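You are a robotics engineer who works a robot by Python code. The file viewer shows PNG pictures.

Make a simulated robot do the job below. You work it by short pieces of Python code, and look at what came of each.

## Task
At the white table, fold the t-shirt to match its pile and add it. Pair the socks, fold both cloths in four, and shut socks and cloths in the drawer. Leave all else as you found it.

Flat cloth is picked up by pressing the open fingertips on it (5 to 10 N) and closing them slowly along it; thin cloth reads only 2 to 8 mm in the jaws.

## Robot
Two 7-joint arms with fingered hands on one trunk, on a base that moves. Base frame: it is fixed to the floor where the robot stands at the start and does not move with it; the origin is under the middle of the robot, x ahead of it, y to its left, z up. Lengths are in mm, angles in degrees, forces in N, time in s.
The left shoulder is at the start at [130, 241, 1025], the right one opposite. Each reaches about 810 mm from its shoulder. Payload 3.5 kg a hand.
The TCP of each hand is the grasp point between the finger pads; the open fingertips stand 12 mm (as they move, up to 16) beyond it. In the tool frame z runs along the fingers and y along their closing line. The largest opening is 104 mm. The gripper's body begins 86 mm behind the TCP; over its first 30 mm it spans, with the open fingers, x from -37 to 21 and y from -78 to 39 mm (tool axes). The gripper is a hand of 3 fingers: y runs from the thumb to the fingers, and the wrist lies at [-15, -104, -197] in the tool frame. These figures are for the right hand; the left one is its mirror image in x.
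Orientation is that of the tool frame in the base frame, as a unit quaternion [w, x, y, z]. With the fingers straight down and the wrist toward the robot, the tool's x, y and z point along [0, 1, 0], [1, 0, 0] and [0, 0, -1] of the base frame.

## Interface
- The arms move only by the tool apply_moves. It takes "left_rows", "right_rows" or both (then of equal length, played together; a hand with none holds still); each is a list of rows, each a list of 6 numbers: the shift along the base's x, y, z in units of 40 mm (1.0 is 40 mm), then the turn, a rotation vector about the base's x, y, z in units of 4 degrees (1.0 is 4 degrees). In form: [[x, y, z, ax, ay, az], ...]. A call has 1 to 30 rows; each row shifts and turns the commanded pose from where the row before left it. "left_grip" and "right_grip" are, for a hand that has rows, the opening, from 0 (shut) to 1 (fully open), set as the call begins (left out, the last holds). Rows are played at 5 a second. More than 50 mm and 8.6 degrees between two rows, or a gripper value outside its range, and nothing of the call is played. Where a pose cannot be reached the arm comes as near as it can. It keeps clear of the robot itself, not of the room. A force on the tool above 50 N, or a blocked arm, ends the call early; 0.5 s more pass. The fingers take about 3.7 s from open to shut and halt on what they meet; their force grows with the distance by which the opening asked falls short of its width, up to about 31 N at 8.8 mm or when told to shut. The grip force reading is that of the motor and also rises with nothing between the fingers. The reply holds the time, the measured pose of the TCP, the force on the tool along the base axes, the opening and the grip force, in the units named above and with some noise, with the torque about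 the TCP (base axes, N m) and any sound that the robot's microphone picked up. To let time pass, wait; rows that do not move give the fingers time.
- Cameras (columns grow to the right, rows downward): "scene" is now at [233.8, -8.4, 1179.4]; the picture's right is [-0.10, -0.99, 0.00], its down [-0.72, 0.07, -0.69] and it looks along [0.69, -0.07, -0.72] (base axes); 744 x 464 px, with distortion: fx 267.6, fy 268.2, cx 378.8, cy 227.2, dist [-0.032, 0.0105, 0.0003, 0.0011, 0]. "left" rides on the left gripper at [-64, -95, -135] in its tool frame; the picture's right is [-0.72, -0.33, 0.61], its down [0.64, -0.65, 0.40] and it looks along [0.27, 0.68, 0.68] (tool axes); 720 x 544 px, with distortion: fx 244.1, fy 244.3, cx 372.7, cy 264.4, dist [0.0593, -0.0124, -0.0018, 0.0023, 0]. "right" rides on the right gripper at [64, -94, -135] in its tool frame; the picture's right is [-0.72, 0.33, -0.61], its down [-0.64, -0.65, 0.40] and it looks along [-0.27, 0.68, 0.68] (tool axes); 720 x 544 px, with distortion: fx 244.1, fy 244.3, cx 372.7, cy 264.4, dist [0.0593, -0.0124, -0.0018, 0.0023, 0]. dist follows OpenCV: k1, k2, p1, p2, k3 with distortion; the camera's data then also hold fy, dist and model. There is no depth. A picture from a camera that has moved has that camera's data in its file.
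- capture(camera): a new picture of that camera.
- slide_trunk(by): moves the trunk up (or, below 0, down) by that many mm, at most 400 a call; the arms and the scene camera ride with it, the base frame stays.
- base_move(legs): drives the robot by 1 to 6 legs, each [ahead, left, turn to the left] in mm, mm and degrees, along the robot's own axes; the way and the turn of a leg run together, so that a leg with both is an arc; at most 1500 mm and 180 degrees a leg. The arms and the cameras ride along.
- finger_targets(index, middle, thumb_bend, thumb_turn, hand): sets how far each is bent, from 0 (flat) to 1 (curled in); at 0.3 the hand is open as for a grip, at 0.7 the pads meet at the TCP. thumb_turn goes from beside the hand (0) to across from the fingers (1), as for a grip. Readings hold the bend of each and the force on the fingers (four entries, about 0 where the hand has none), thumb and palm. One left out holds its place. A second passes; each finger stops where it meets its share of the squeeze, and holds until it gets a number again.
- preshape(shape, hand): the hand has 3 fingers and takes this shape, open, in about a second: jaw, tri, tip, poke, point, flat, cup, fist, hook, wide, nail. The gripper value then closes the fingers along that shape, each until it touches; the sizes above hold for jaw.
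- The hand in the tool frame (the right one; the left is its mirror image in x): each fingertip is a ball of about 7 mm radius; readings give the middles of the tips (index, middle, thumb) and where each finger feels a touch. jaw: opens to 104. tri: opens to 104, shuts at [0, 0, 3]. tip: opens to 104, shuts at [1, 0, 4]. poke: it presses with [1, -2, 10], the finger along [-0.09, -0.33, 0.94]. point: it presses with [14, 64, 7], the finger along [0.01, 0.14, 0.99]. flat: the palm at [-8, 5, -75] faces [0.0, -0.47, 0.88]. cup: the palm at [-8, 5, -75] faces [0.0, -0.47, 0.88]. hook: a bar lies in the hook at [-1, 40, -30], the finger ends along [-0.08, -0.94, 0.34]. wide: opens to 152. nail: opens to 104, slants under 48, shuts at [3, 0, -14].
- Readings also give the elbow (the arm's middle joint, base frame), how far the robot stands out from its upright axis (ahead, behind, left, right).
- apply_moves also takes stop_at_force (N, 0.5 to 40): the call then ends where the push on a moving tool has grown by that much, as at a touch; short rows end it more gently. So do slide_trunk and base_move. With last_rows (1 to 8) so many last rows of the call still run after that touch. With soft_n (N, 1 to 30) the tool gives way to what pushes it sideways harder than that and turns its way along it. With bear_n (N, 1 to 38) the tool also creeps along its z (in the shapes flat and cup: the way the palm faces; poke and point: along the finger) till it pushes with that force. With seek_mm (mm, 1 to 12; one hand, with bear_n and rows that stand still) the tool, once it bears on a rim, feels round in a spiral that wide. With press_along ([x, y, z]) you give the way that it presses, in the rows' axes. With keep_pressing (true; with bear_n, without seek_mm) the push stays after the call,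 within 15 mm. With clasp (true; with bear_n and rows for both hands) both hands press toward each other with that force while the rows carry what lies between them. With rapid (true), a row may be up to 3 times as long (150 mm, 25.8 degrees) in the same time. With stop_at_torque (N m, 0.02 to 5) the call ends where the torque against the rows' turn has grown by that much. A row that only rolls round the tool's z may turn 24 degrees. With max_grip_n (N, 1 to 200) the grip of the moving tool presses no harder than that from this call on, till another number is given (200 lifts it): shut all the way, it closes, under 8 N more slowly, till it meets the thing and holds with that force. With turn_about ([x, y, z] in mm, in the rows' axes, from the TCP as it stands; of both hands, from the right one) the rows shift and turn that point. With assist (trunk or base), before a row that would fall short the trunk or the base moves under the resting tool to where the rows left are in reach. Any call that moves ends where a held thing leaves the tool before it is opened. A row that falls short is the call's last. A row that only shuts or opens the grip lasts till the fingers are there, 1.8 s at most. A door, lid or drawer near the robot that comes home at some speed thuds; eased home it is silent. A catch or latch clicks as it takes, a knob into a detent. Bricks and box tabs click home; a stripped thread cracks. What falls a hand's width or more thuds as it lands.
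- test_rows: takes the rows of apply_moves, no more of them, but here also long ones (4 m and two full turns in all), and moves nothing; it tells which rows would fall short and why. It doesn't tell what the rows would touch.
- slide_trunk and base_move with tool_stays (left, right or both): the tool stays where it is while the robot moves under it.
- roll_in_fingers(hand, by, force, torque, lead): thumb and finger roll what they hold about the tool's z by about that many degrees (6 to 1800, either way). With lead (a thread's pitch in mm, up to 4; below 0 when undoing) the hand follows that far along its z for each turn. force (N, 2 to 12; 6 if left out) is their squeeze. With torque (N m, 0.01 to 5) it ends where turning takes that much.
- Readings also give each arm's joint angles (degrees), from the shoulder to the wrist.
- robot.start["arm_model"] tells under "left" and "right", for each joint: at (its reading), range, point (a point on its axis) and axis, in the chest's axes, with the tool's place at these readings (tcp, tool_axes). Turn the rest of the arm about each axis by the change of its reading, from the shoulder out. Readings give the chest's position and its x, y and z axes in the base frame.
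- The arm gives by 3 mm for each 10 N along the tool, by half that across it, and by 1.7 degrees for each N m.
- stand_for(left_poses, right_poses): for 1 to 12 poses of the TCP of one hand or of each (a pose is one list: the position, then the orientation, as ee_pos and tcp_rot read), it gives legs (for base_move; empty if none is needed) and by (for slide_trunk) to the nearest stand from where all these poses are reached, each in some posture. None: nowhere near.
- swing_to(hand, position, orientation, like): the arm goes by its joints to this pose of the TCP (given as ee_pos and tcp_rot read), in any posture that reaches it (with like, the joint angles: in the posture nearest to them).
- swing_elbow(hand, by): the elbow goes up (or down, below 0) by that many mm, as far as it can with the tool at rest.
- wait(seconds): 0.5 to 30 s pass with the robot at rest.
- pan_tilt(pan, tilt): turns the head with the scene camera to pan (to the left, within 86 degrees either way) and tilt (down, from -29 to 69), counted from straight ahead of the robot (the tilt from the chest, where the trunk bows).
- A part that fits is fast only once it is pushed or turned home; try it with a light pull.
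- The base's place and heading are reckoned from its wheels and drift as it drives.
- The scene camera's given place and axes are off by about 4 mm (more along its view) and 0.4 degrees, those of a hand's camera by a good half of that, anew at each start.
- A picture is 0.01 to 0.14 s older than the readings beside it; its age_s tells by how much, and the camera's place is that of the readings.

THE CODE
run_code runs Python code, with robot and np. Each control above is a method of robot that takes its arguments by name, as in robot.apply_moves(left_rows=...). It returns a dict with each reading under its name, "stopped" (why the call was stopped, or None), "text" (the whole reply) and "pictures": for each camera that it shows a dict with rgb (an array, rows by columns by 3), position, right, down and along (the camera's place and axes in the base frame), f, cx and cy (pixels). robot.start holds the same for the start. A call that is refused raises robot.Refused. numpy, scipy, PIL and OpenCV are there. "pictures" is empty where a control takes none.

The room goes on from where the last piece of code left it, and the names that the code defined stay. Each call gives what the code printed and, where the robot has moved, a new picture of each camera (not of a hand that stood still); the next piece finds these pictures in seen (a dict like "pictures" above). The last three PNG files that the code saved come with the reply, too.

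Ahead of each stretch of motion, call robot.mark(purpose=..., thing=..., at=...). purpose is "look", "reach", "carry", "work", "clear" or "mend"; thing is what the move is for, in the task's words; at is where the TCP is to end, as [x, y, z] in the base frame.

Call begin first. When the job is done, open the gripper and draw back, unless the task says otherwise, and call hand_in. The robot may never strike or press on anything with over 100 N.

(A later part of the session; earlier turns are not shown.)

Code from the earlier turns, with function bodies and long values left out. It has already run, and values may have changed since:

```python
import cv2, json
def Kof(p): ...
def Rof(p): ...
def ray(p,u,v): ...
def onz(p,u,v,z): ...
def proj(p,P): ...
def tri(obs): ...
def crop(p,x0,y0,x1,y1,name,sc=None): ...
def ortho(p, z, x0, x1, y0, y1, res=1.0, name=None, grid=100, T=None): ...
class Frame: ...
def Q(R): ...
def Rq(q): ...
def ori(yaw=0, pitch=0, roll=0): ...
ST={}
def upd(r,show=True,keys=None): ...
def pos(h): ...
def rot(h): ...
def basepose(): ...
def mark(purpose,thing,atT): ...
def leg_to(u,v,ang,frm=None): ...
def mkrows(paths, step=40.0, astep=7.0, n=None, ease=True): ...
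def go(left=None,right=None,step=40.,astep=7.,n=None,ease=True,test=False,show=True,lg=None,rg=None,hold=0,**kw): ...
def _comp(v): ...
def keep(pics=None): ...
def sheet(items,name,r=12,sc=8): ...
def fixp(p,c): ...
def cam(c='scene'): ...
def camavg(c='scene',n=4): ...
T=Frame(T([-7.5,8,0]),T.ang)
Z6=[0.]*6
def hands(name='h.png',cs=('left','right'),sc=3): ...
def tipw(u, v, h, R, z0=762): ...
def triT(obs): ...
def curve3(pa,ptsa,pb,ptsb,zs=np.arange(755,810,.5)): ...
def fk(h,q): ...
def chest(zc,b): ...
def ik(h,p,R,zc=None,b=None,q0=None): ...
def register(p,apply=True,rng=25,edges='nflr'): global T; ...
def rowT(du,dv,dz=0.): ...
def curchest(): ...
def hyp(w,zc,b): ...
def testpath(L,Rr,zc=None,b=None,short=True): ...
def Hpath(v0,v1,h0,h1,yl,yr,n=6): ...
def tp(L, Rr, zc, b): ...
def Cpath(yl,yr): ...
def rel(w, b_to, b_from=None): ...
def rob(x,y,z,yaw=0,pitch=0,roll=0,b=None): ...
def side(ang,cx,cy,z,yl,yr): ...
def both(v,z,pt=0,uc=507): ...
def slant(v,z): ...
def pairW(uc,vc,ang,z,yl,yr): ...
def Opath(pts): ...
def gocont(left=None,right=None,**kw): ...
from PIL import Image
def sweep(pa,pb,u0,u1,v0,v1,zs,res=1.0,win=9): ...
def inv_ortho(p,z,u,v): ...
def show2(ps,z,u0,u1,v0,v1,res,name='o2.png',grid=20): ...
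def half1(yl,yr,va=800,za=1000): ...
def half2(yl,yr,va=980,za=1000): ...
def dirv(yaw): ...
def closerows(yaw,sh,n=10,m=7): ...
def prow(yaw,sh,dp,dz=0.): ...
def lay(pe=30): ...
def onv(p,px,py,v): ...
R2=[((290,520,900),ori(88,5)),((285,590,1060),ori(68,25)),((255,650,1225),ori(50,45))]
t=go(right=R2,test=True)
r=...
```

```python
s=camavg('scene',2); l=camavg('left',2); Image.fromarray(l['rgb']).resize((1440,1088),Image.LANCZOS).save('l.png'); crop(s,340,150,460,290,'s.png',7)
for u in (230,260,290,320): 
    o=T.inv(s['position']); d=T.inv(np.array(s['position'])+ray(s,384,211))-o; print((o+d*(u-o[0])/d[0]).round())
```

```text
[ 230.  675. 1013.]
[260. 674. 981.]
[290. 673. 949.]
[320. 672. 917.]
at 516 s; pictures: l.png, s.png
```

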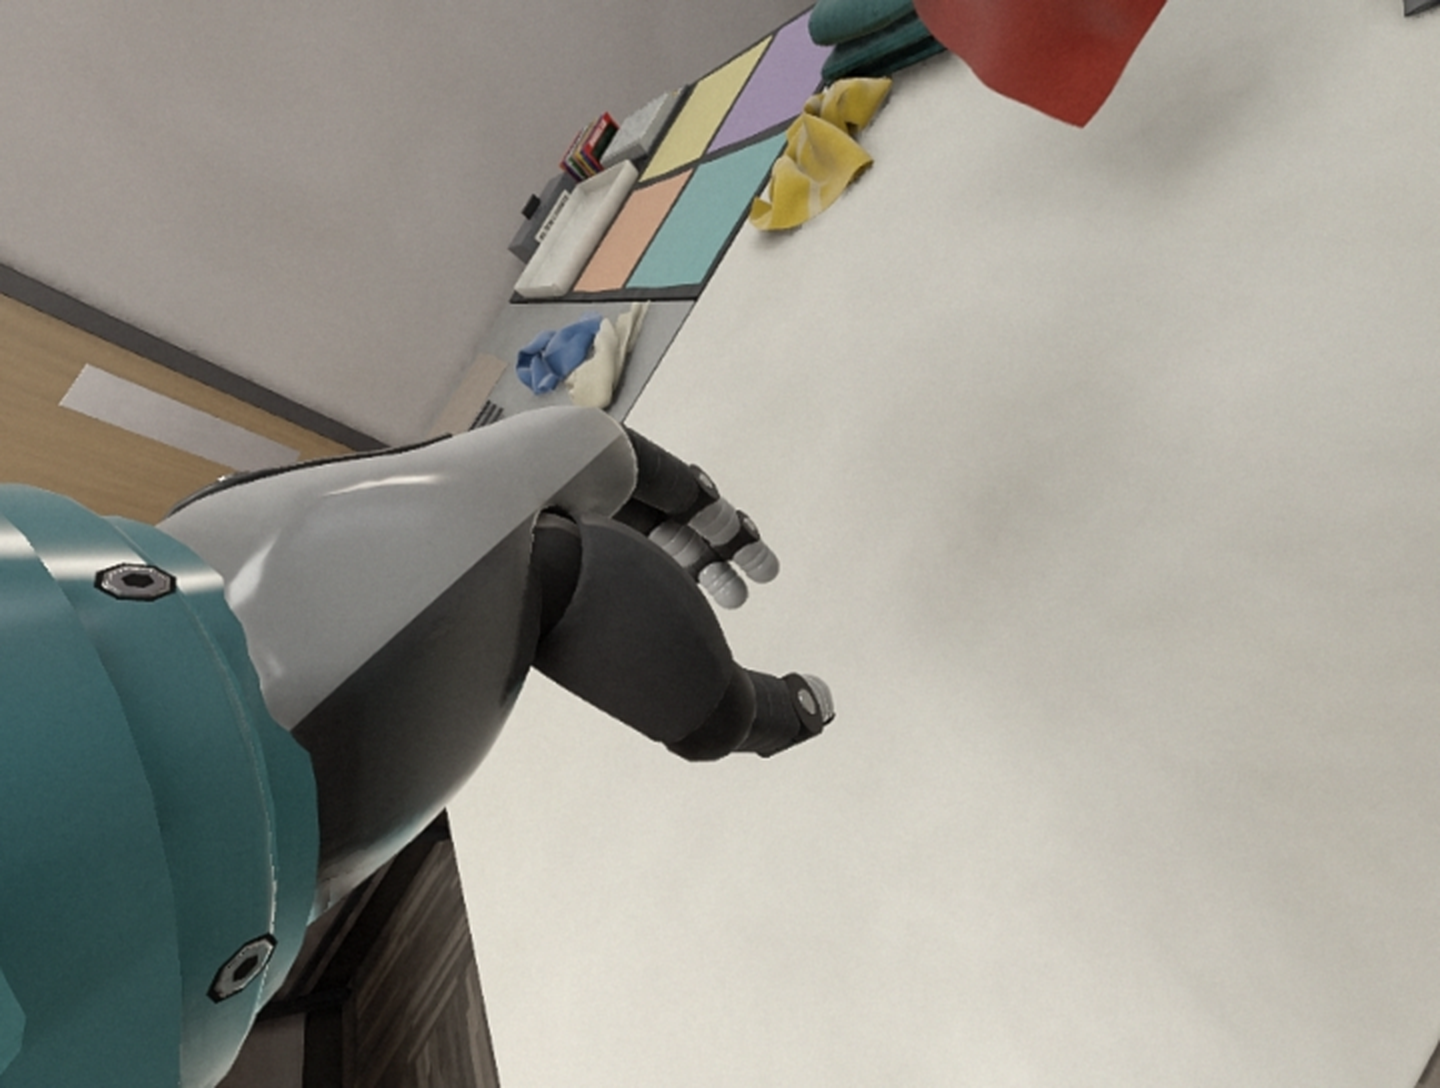

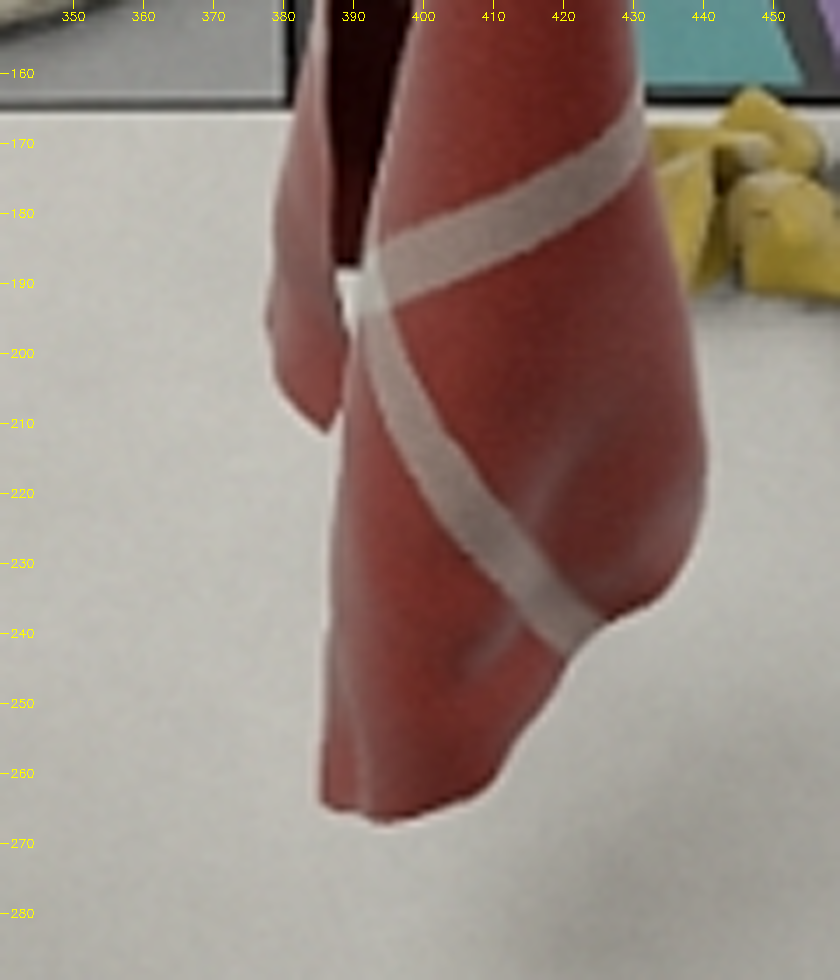

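```python
L=[((215,800,965),ori(-62,42))]
t=go(left=L,test=True)
if 'every row is in reach' in t['text']:
    mark('reach','red cloth',L[-1][0])
    r=go(left=L,astep=7,hold=2)
    s=camavg('scene',2); l=camavg('left',2); crop(l,300,20,640,520,'l.png',2); crop(s,320,130,460,290,'s.png',6)
```

```text
TEST 10 every row is in reach
left fingertips at the last pose, as now bent (base frame): [[616.0, 312.0, 981.0], [628.0, 324.0, 981.0], [591.0, 346.0, 944.0]]
t 520.9 stopped: None
  left T [214.9 800.2 964.9] F [-0.5, -1.1, -1.8] gap 39.2 gf 0.1 elb [ -89. 1164. 1074.] q [32.7, 55.7, -48.1, 110.0, 124.1, -20.1, -70.7]
  right T [ 254.7  650.  1225.4] F [-1.9, -1.8, 0.0] gap 0.0 gf 14.3 elb [  21.  238. 1192.] q [81.5, 48.1, -60.8, 122.6, 51.8, -35.7, 37.2]
  > left_mean force: [-0.42, -0.83, -1.72]
  > right_mean force: [-1.81, -1.67, -0.4]
  > left joints allow a turn about the tool's z of: [180.0, -10.0]
at 521 s; pictures: scene, left, l.png, s.png
```

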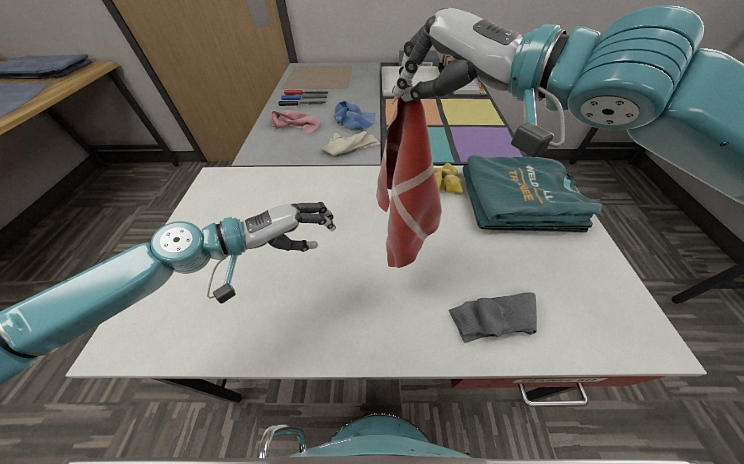

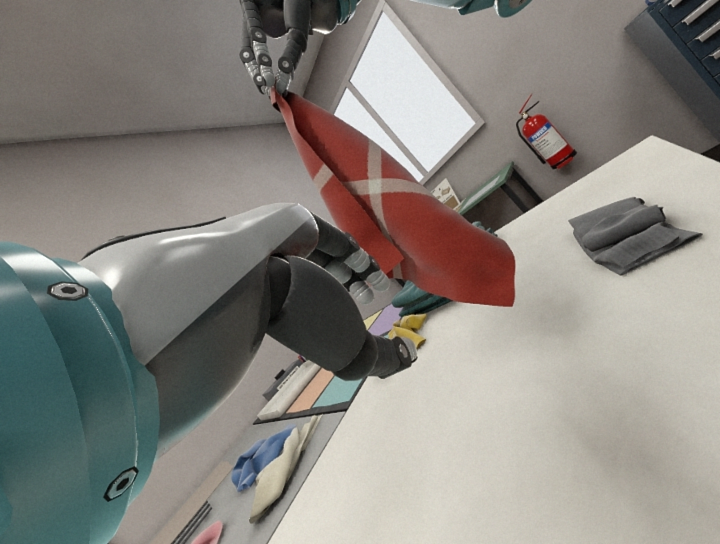

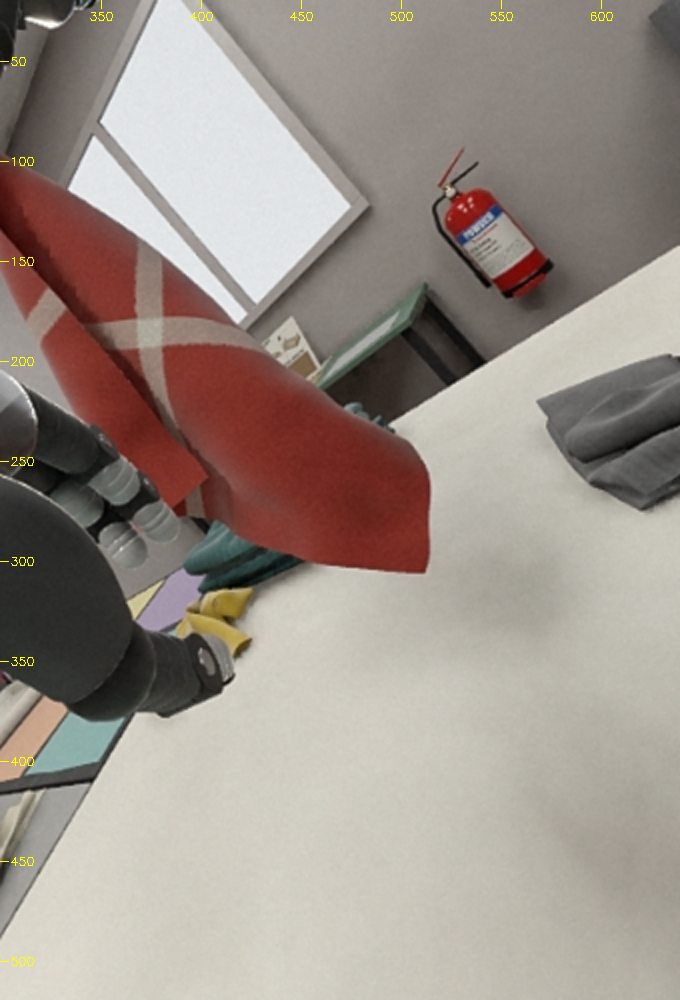

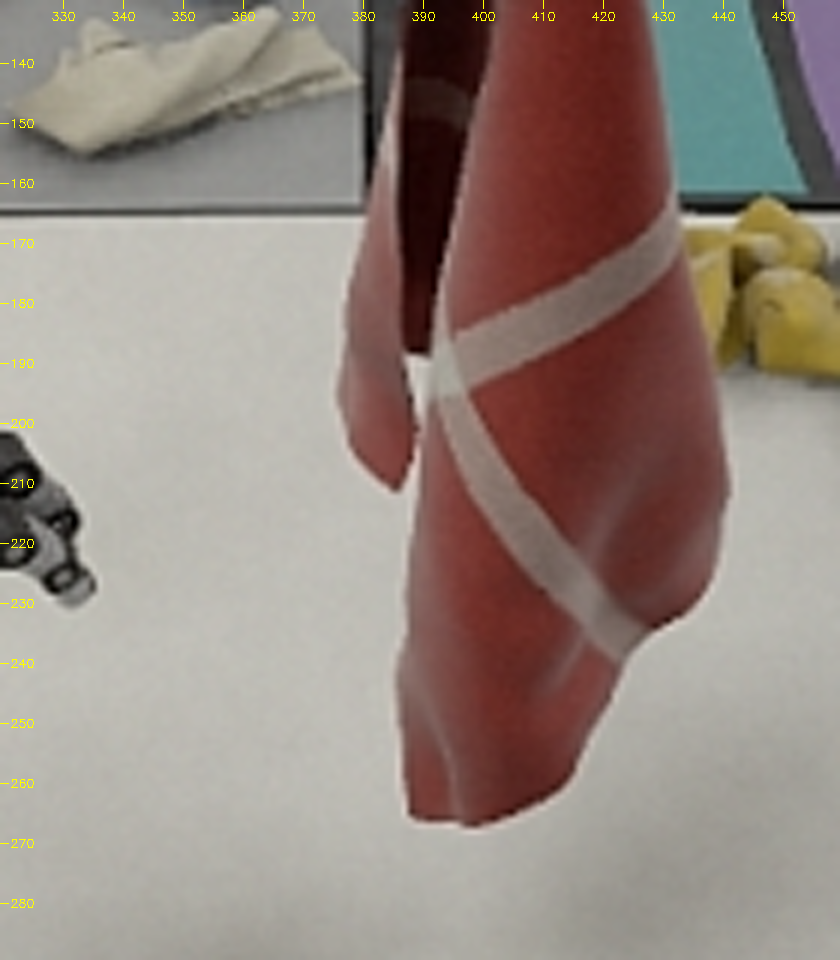

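```python
print('B',triT([(s,385.5,211),(l,403,258)]),'bottom',triT([(s,388,266),(l,512,306)]),'stripe at edge',triT([(s,385.5,153),(l,328,167)]))
crop(l,330,180,450,300,'l.png',8)
for py in (385,270),(388,272): pass
X=T(triT([(s,385.5,211),(l,403,258)])[0])
for dv in (-15,0,15):
    # lower edge point seen by left camera, placed at different v
    print(dv,onv(l,386,273,T.inv(X)[1]+dv), proj(s,T(onv(l,386,273,T.inv(X)[1]+dv))).round())
print(T.inv(l['position']))
```

```text
B (array([270.3, 669.9, 969.7]), [0.5, 0.5]) bottom (array([208.4, 663.6, 854.2]), [0.3, 0.3]) stripe at edge (array([ 265.2,  670.9, 1113.6]), [3.2, 3.2])
-15 [322.1 654.9 964.9] [[392. 196.]]
0 [308.3 669.9 967. ] [[385. 199.]]
15 [294.5 684.9 969.2] [[378. 203.]]
[  84.21078841  913.23959129 1001.61876765]
at 521 s; pictures: l.png
```

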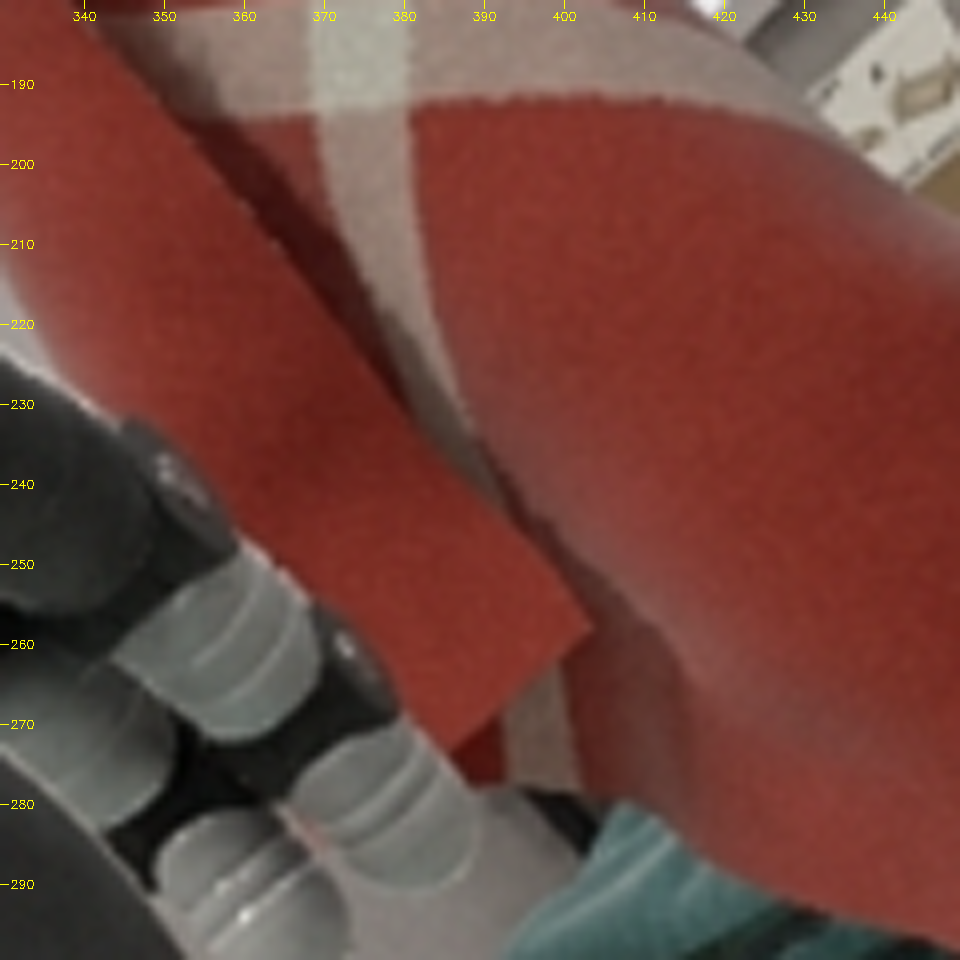

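```python
print('cross',triT([(s,394,191),(l,374,186)]))
# silhouette of body's near side in left cam and right side in scene
print('lower right corner',triT([(s,437,231),(l,500,238)]))
def view(p,cen,R,w,h,res,name):
    pass
r1=camavg('right',2)
B=np.array([270.3,669.9,969.7])
def handpts(p,R,op,h='left'):
    sx=-1 if h=='left' else 1; y=op*52+7
    P={'index':[6*sx,y,4],'middle':[-11*sx,y,4],'thumb':[0,-y,3],'pip':[0,y+18,-25],'knuckle':[0,42,-65],'back':[0,30,-110],'thumb2':[0,-y-25,-35],'cam':[64*sx,-95,-135],'wrist':[-15*sx,-104,-197]}
    return {k:(np.array(p)+R@np.array(v)).round().tolist() for k,v in P.items()}
for o in [(-75,30,40),(-80,35,50),(-90,35,55)]:
    R=ori(*o); print(o,R[:,1].round(2),R[:,2].round(2)); print(handpts(B+[6,8,10],R,0.25))
    print(go(left=[(B+[-30,40,25],R),(B+[6,8,10],R)],test=True)['text'][:0])
```

```text
cross (array([ 239.5,  657.8, 1056.3]), [0.9, 0.9])
lower right corner (array([230.5, 555.3, 910.1]), [26.9, 26.9])
(-75, 30, 40) [ 0.22 -0.84  0.5 ] [ 0.72 -0.2  -0.66]
{'index': [280.0, 657.0, 984.0], 'middle': [291.0, 666.0, 993.0], 'thumb': [274.0, 694.0, 968.0], 'pip': [267.0, 651.0, 1015.0], 'knuckle': [239.0, 656.0, 1044.0], 'back': [204.0, 675.0, 1068.0], 'thumb2': [241.0, 723.0, 980.0], 'cam': [116.0, 752.0, 986.0], 'wrist': [121.0, 813.0, 1067.0]}
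TEST 8 every row is in reach
left fingertips at the last pose, as now bent (base frame): [[712.0, 210.0, 988.0], [720.0, 222.0, 997.0], [688.0, 254.0, 964.0]]

(-80, 35, 50) [ 0.14 -0.81  0.57] [ 0.82 -0.23 -0.53]
{'index': [279.0, 658.0, 985.0], 'middle': [289.0, 667.0, 996.0], 'thumb': [276.0, 693.0, 967.0], 'pip': [261.0, 653.0, 1015.0], 'knuckle': [229.0, 659.0, 1038.0], 'back': [191.0, 679.0, 1055.0], 'thumb2': [241.0, 722.0, 972.0], 'cam': [117.0, 751.0, 956.0], 'wrist': [109.0, 815.0, 1033.0]}
TEST 9 every row is in reach
left fingertips at the last pose, as now bent (base frame): [[711.0, 210.0, 990.0], [717.0, 222.0, 1001.0], [691.0, 254.0, 963.0]]

(-90, 35, 55) [ 0.   -0.82  0.57] [ 0.82 -0.33 -0.47]
{'index': [276.0, 657.0, 985.0], 'middle': [286.0, 665.0, 997.0], 'thumb': [279.0, 693.0, 967.0], 'pip': [256.0, 655.0, 1013.0], 'knuckle': [223.0, 665.0, 1034.0], 'back': [186.0, 690.0, 1049.0], 'thumb2': [248.0, 726.0, 970.0], 'cam': [129.0, 770.0, 946.0], 'wrist': [124.0, 835.0, 1023.0]}
TEST 9 every row is in reach
left fingertips at the last pose, as now bent (base frame): [[707.0, 209.0, 990.0], [714.0, 220.0, 1001.0], [695.0, 256.0, 963.0]]
at 521 s; pictures: scene
```

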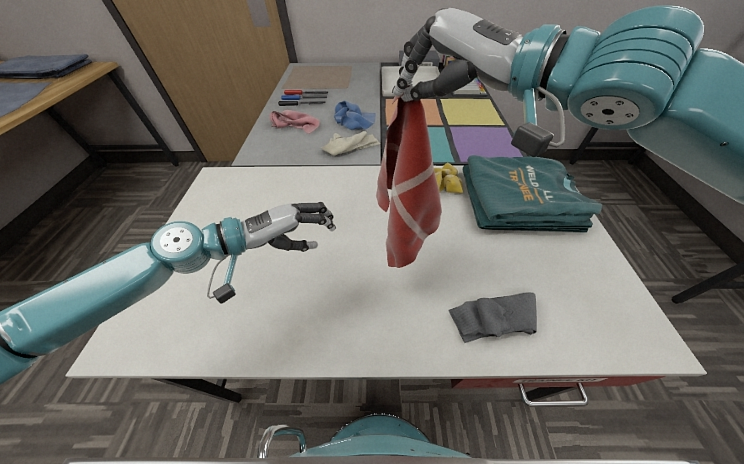

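```python
ps=camavg('scene'); pl=camavg('left'); pr=camavg('right')
Image.fromarray(cv2.resize(ps['rgb'],None,fx=2,fy=2,interpolation=cv2.INTER_CUBIC)).save('s.png')
Image.fromarray(cv2.resize(pl['rgb'],None,fx=2,fy=2,interpolation=cv2.INTER_CUBIC)).save('l.png')
Image.fromarray(cv2.resize(pr['rgb'],None,fx=2,fy=2,interpolation=cv2.INTER_CUBIC)).save('r.png')
print(pos('left'),pos('right'),basepose())
```

```text
[214.90750608 800.2230092  964.9       ] [ 254.74405708  649.96420179 1225.4       ] [-2.51746780e+02  6.85892491e+02 -5.79451227e-01]
at 521 s; pictures: s.png, l.png, r.png
```

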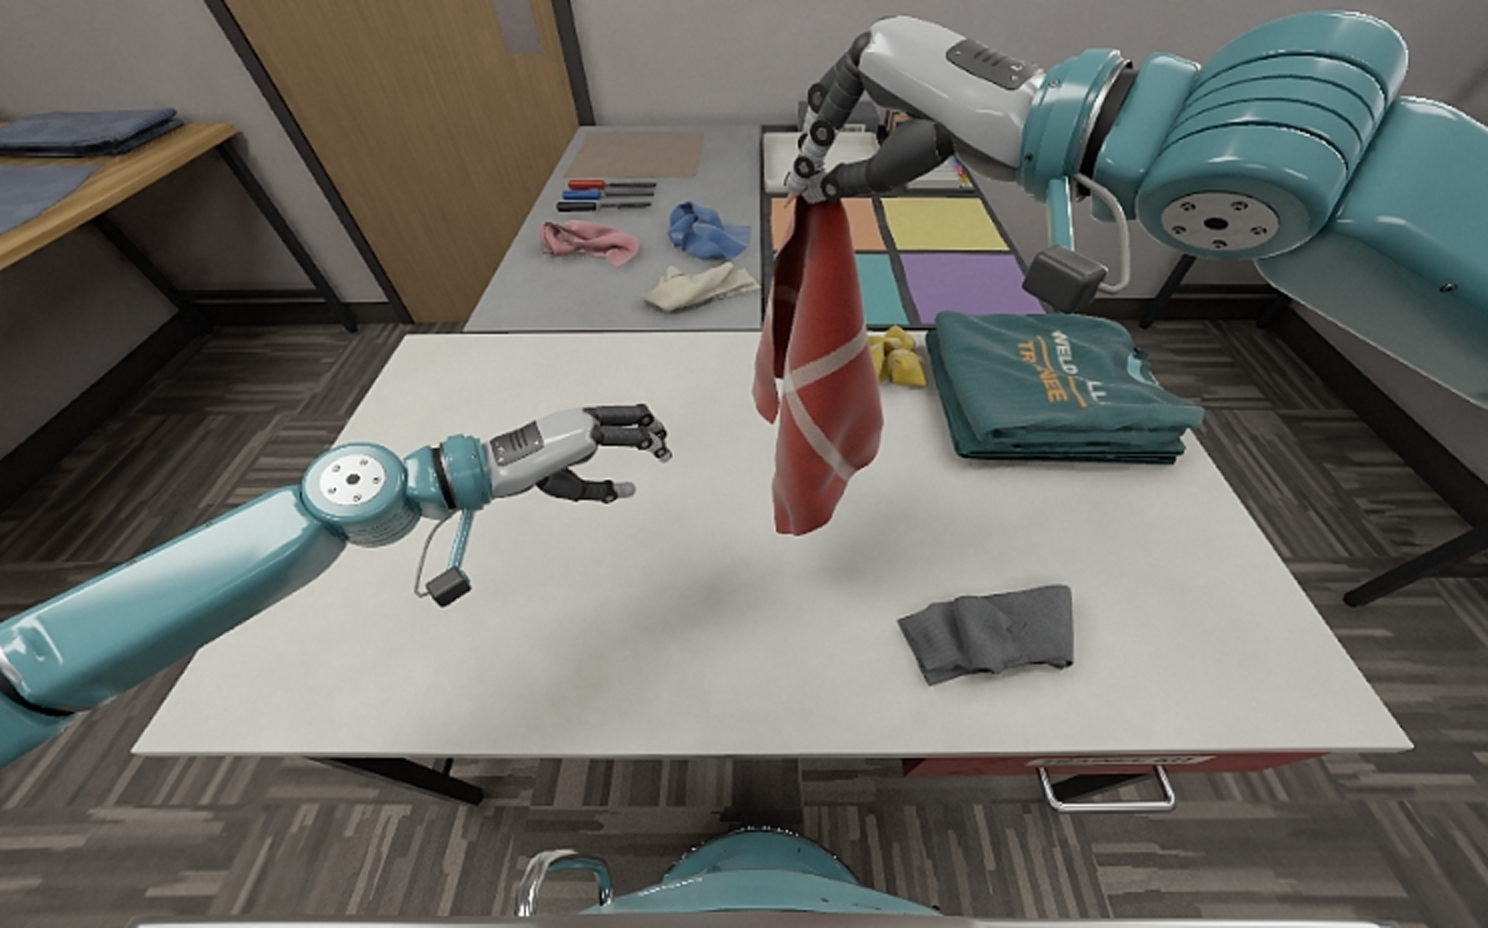

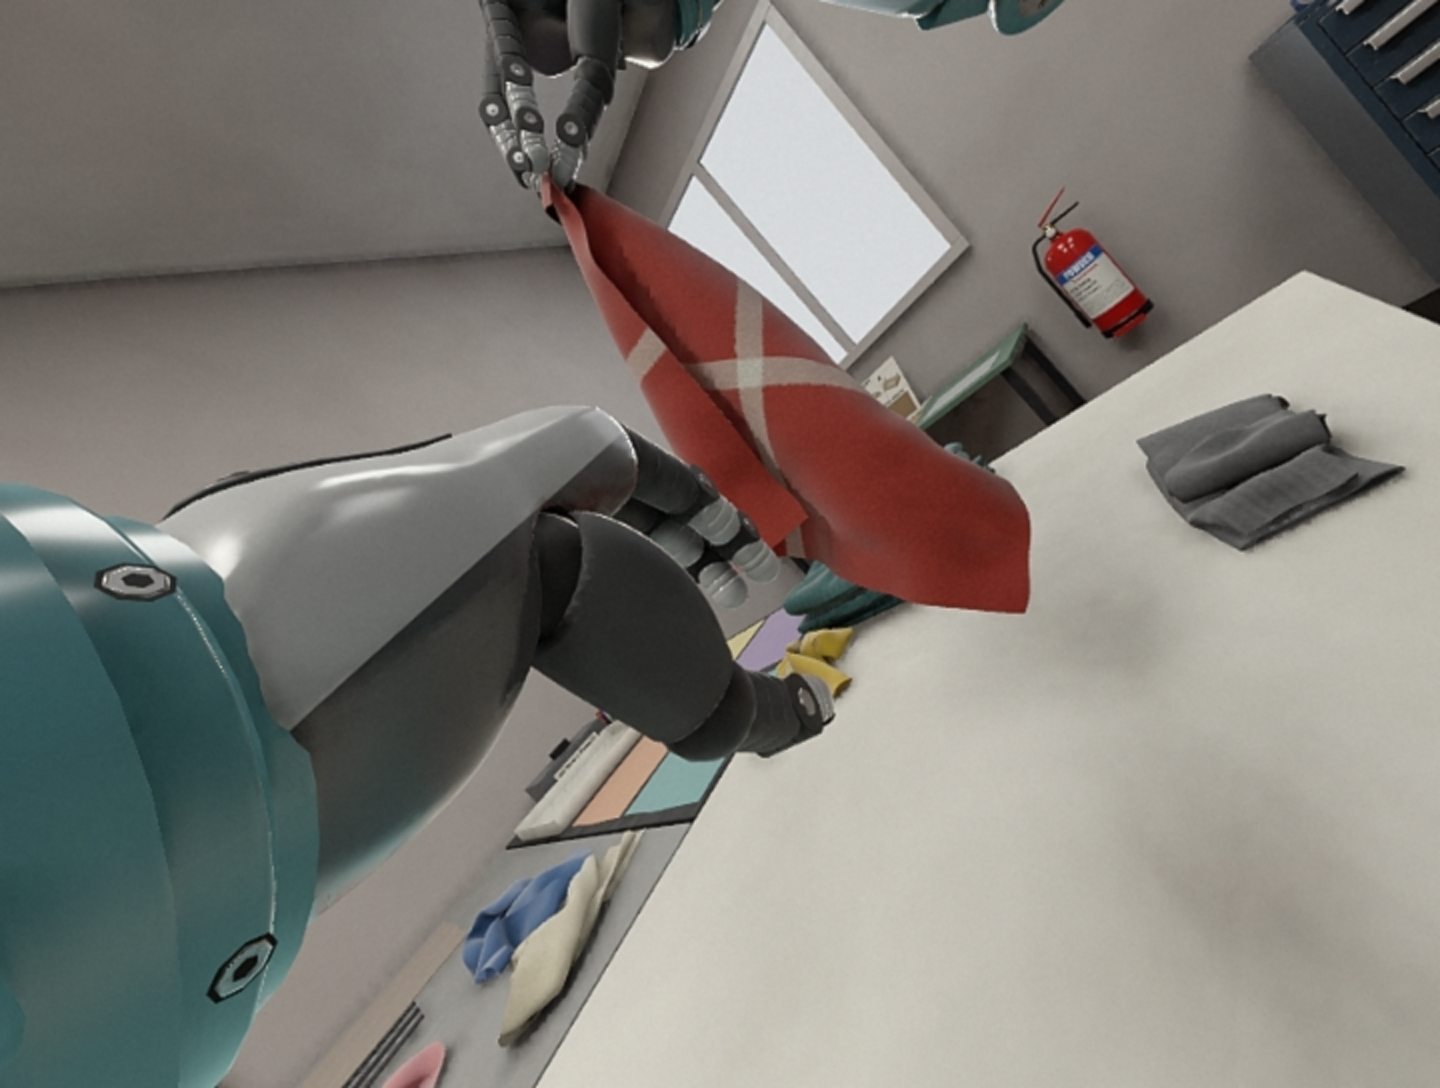

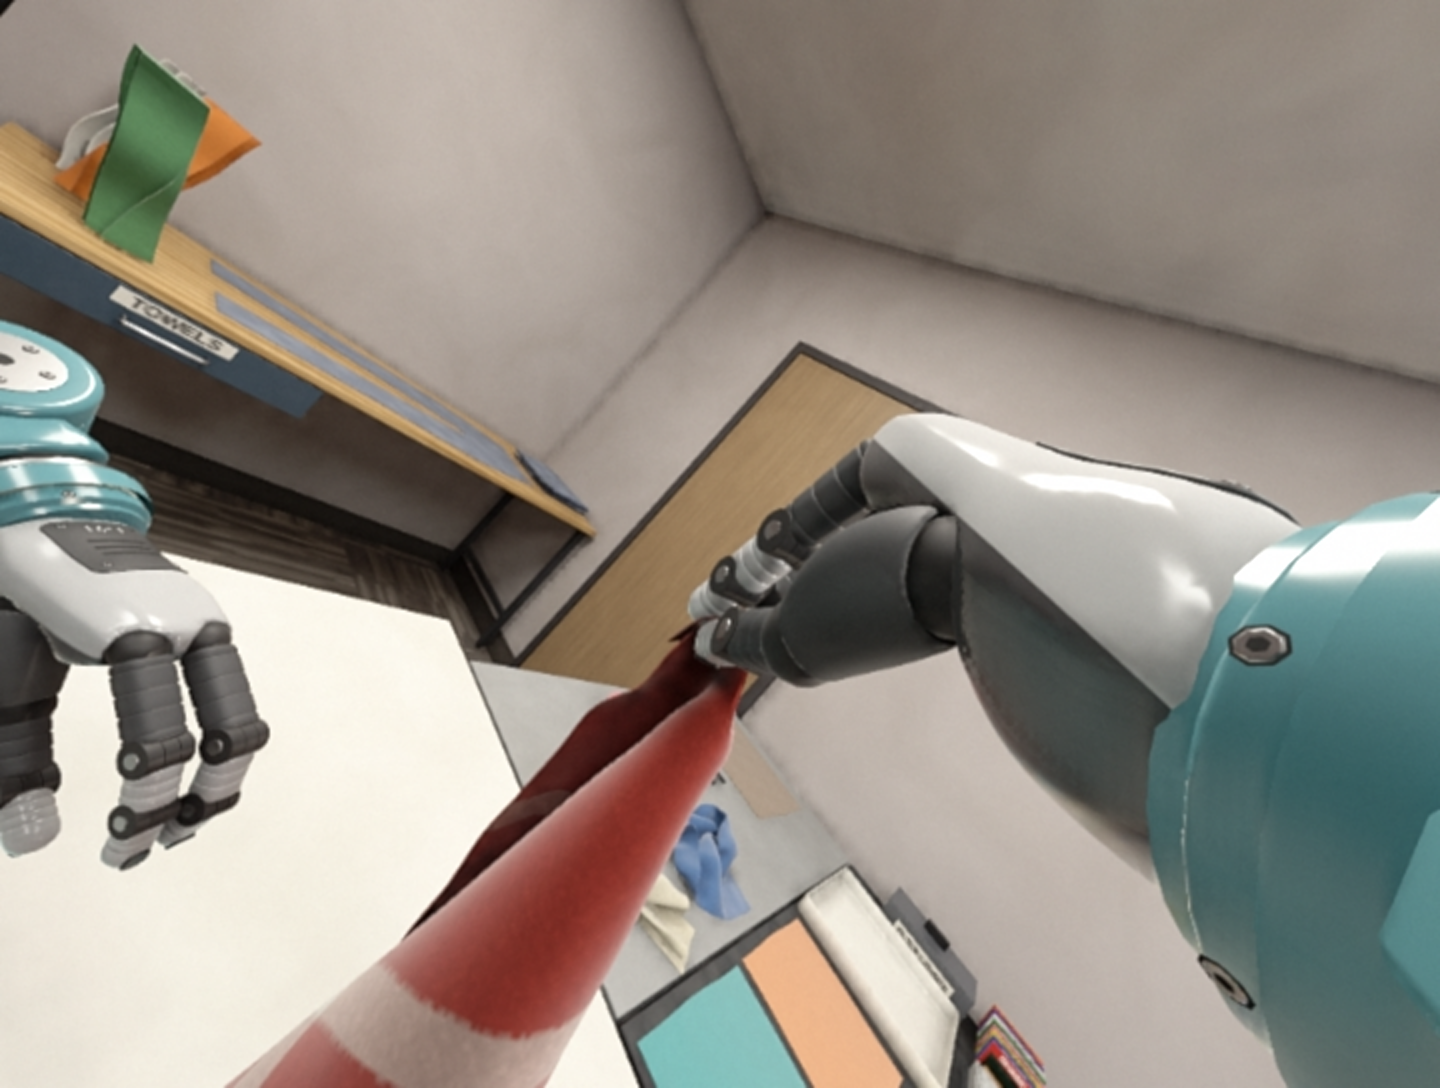

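```python
for o in [(-80,42,45),(-75,42,40),(-85,45,45),(-80,35,50),(-70,45,35)]:
    R=ori(*o); G=np.array([277,677,981.])
    print(o,'y',R[:,1].round(2),'z',R[:,2].round(2)); print('  ',handpts(G,R,.3))
    t=go(left=[(G+[-40,6,6],R),(G,R)],test=True)
crop(ps,350,130,460,280,'c1.png'); crop(pl,300,150,460,330,'c2.png')
```

```text
(-80, 42, 45) y [ 0.13 -0.73  0.67] z [ 0.78 -0.34 -0.53]
   {'index': [279.0, 656.0, 991.0], 'middle': [290.0, 666.0, 1000.0], 'thumb': [276.0, 693.0, 964.0], 'pip': [263.0, 656.0, 1021.0], 'knuckle': [232.0, 669.0, 1043.0], 'back': [195.0, 693.0, 1059.0], 'thumb2': [244.0, 724.0, 968.0], 'cam': [120.0, 755.0, 955.0], 'wrist': [119.0, 830.0, 1023.0]}
TEST 8 every row is in reach
left fingertips at the last pose, as now bent (base frame): [[710.0, 211.0, 994.0], [717.0, 224.0, 1003.0], [693.0, 252.0, 961.0]]
(-75, 42, 40) y [ 0.19 -0.72  0.67] z [ 0.75 -0.33 -0.57]
   {'index': [281.0, 656.0, 991.0], 'middle': [291.0, 666.0, 999.0], 'thumb': [275.0, 692.0, 964.0], 'pip': [266.0, 656.0, 1022.0], 'knuckle': [236.0, 668.0, 1046.0], 'back': [200.0, 692.0, 1064.0], 'thumb2': [241.0, 723.0, 969.0], 'cam': [117.0, 750.0, 964.0], 'wrist': [118.0, 826.0, 1031.0]}
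TEST 7 every row is in reach
left fingertips at the last pose, as now bent (base frame): [[712.0, 212.0, 994.0], [719.0, 225.0, 1003.0], [691.0, 251.0, 961.0]]
(-85, 45, 45) y [ 0.06 -0.7   0.71] z [ 0.75 -0.44 -0.5 ]
   {'index': [277.0, 656.0, 992.0], 'middle': [289.0, 665.0, 1000.0], 'thumb': [278.0, 692.0, 964.0], 'pip': [261.0, 659.0, 1022.0], 'knuckle': [231.0, 676.0, 1043.0], 'back': [197.0, 704.0, 1057.0], 'thumb2': [248.0, 726.0, 965.0], 'cam': [128.0, 767.0, 949.0], 'wrist': [133.0, 845.0, 1013.0]}
TEST 7 every row is in reach
left fingertips at the last pose, as now bent (base frame): [[708.0, 211.0, 996.0], [716.0, 223.0, 1004.0], [695.0, 251.0, 960.0]]
(-80, 35, 50) y [ 0.14 -0.81  0.57] z [ 0.82 -0.23 -0.53]
   {'index': [280.0, 655.0, 988.0], 'middle': [290.0, 664.0, 999.0], 'thumb': [276.0, 695.0, 966.0], 'pip': [262.0, 650.0, 1017.0], 'knuckle': [230.0, 658.0, 1039.0], 'back': [191.0, 678.0, 1056.0], 'thumb2': [242.0, 723.0, 972.0], 'cam': [117.0, 750.0, 957.0], 'wrist': [109.0, 814.0, 1034.0]}
TEST 9 every row is in reach
left fingertips at the last pose, as now bent (base frame): [[711.0, 210.0, 991.0], [718.0, 221.0, 1002.0], [692.0, 254.0, 964.0]]
(-70, 45, 35) y [ 0.24 -0.66  0.71] z [ 0.74 -0.35 -0.58]
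   {'index': [282.0, 657.0, 992.0], 'middle': [292.0, 668.0, 999.0], 'thumb': [274.0, 691.0, 963.0], 'pip': [268.0, 659.0, 1024.0], 'knuckle': [239.0, 672.0, 1048.0], 'back': [203.0, 695.0, 1066.0], 'thumb2': [240.0, 721.0, 968.0], 'cam': [114.0, 745.0, 966.0], 'wrist': [116.0, 825.0, 1028.0]}
TEST 7 every row is in reach
left fingertips at the last pose, as now bent (base frame): [[713.0, 213.0, 996.0], [720.0, 227.0, 1003.0], [690.0, 249.0, 960.0]]
at 521 s; pictures: scene, c1.png, c2.png
```

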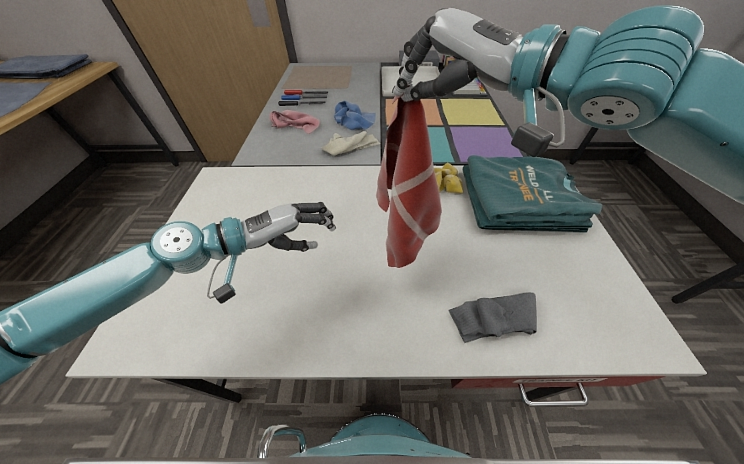

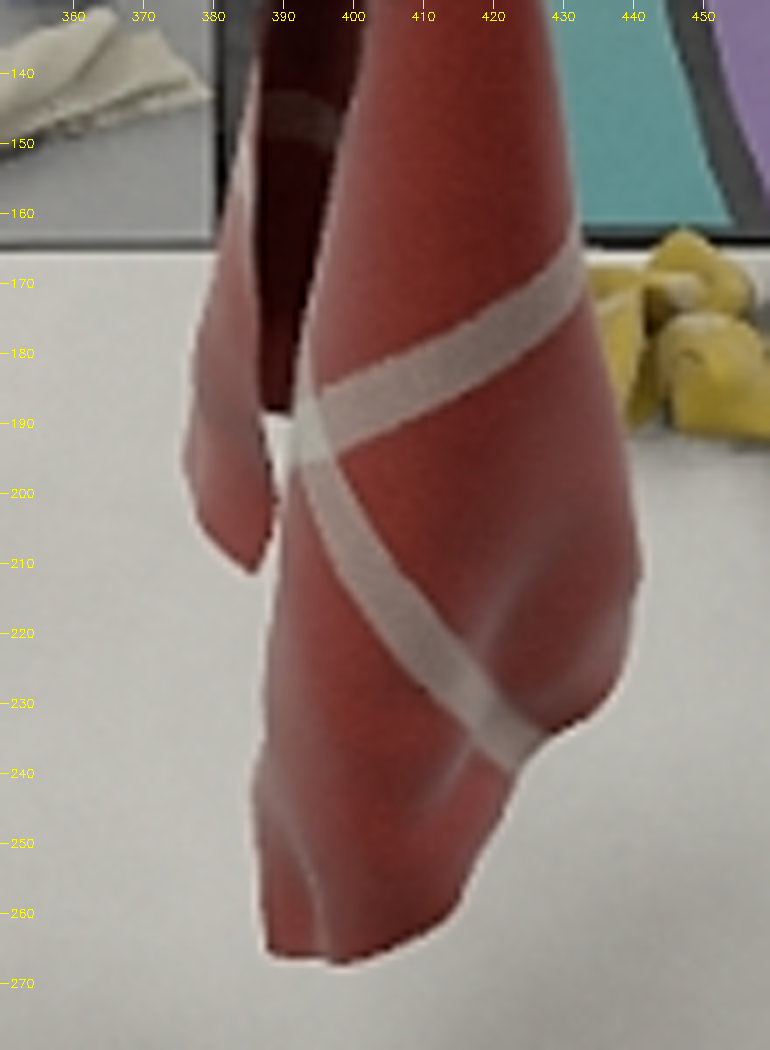

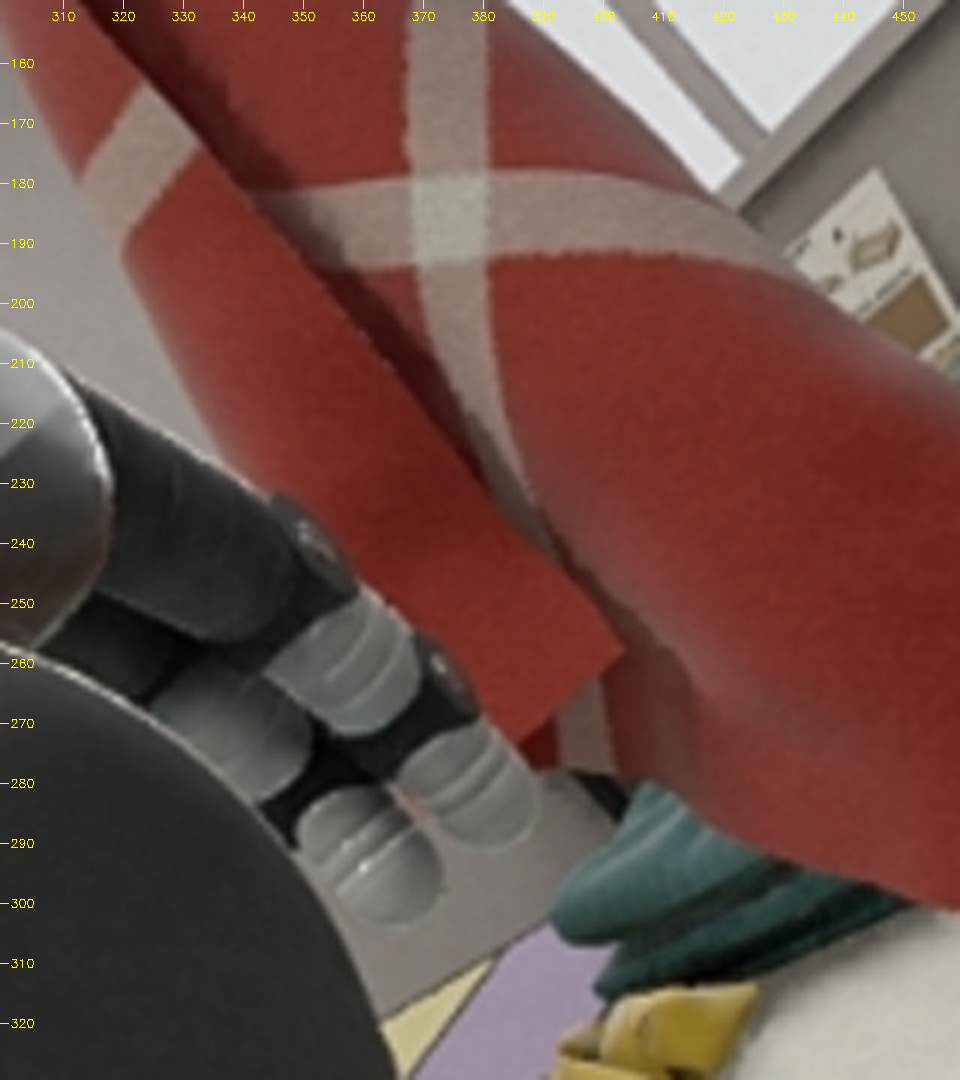

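```python
import io,contextlib
def quiet(f,*a,**k):
    with contextlib.redirect_stdout(io.StringIO()): return f(*a,**k)
for o in [(-90,40,20),(-90,40,30),(-95,40,35),(-100,40,45),(-105,40,50),(-90,30,30),(-95,30,45),(-100,35,55),(-85,35,25)]:
    R=ori(*o); G=np.array([277,677,981.])
    t=quiet(go,left=[(G+[-45,6,6],R),(G,R)],test=True)
    hp=handpts(G,R,.3)
    print(o,{k:hp[k] for k in('index','middle','pip','knuckle','thumb')},t['text'].split('\n')[0][:150])
```

```text
(-90, 40, 20) {'index': [273.0, 656.0, 991.0], 'middle': [289.0, 660.0, 996.0], 'pip': [268.0, 661.0, 1025.0], 'knuckle': [255.0, 684.0, 1055.0], 'thumb': [278.0, 693.0, 964.0]} every row is in reach
(-90, 40, 30) {'index': [274.0, 656.0, 991.0], 'middle': [289.0, 661.0, 997.0], 'pip': [264.0, 660.0, 1024.0], 'knuckle': [244.0, 681.0, 1051.0], 'thumb': [278.0, 693.0, 964.0]} every row is in reach
(-95, 40, 35) {'index': [273.0, 656.0, 990.0], 'middle': [287.0, 661.0, 998.0], 'pip': [261.0, 660.0, 1023.0], 'knuckle': [240.0, 682.0, 1049.0], 'thumb': [280.0, 693.0, 965.0]} every row is in reach
(-100, 40, 45) {'index': [272.0, 656.0, 990.0], 'middle': [285.0, 661.0, 999.0], 'pip': [256.0, 661.0, 1021.0], 'knuckle': [231.0, 682.0, 1043.0], 'thumb': [282.0, 692.0, 965.0]} every row is in reach
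(-105, 40, 50) {'index': [271.0, 656.0, 990.0], 'middle': [283.0, 661.0, 1000.0], 'pip': [253.0, 662.0, 1019.0], 'knuckle': [228.0, 685.0, 1040.0], 'thumb': [283.0, 692.0, 965.0]} every row is in reach
(-90, 30, 30) {'index': [274.0, 654.0, 987.0], 'middle': [289.0, 658.0, 994.0], 'pip': [264.0, 653.0, 1020.0], 'knuckle': [244.0, 669.0, 1051.0], 'thumb': [278.0, 695.0, 967.0]} every row is in reach
(-95, 30, 45) {'index': [274.0, 654.0, 986.0], 'middle': [286.0, 659.0, 997.0], 'pip': [257.0, 652.0, 1017.0], 'knuckle': [230.0, 668.0, 1042.0], 'thumb': [281.0, 695.0, 968.0]} every row is in reach
(-100, 35, 55) {'index': [273.0, 655.0, 988.0], 'middle': [284.0, 661.0, 999.0], 'pip': [252.0, 656.0, 1016.0], 'knuckle': [222.0, 673.0, 1036.0], 'thumb': [282.0, 694.0, 967.0]} every row is in reach
(-85, 35, 25) {'index': [275.0, 655.0, 989.0], 'middle': [290.0, 660.0, 995.0], 'pip': [268.0, 656.0, 1023.0], 'knuckle': [250.0, 674.0, 1053.0], 'thumb': [277.0, 694.0, 966.0]} every row is in reach
at 521 s; pictures: scene
```

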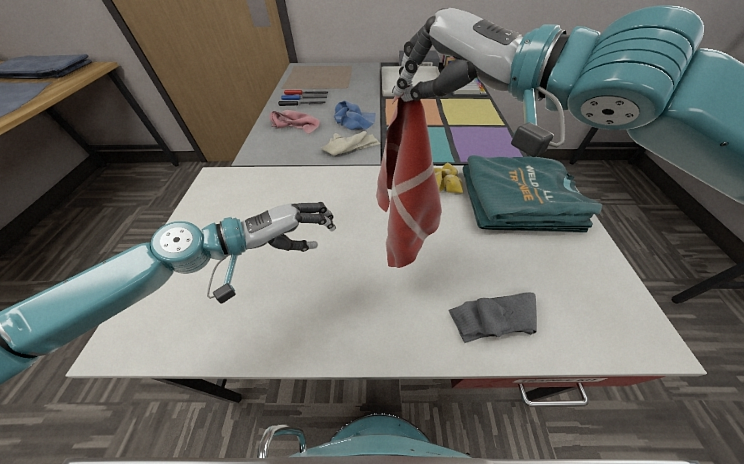

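```python
RG=ori(-100,38,45); G=np.array([277,677,981.])
W=[(np.array([228,735,982.]),ori(-88,40,30)),(G+[-38,3,2],RG)]
t=go(left=W,test=True)
if 'every row is in reach' in t['text']:
    mark('reach','red cloth corner',G)
    go(left=W,lg=.3,step=25)
    robot.wait(seconds=0.5) if False else None
    ps=camavg('scene'); pl=camavg('left')
    crop(ps,330,130,460,280,'c1.png'); crop(pl,280,170,470,380,'c2.png')
```

```text
TEST 7 every row is in reach
left fingertips at the last pose, as now bent (base frame): [[665.0, 199.0, 995.0], [676.0, 208.0, 1004.0], [662.0, 246.0, 965.0]]
t 522.7 stopped: None
  left T [238.9 680.1 983.2] F [-0.2, 0.3, -1.7] gap 30.2 gf 0.2 elb [ -27. 1097. 1042.] q [43.4, 38.9, -61.1, 107.5, 98.2, -10.6, -81.5]
  right T [ 254.9  650.  1225.2] F [-0.8, -2.1, -0.1] gap 0.0 gf 14.1 elb [  21.  238. 1191.] q [81.6, 48.1, -60.8, 122.6, 51.8, -35.7, 37.2]
  > left joints allow a turn about the tool's z of: [260.0, -170.0]
at 523 s; pictures: scene, left, c1.png, c2.png
```

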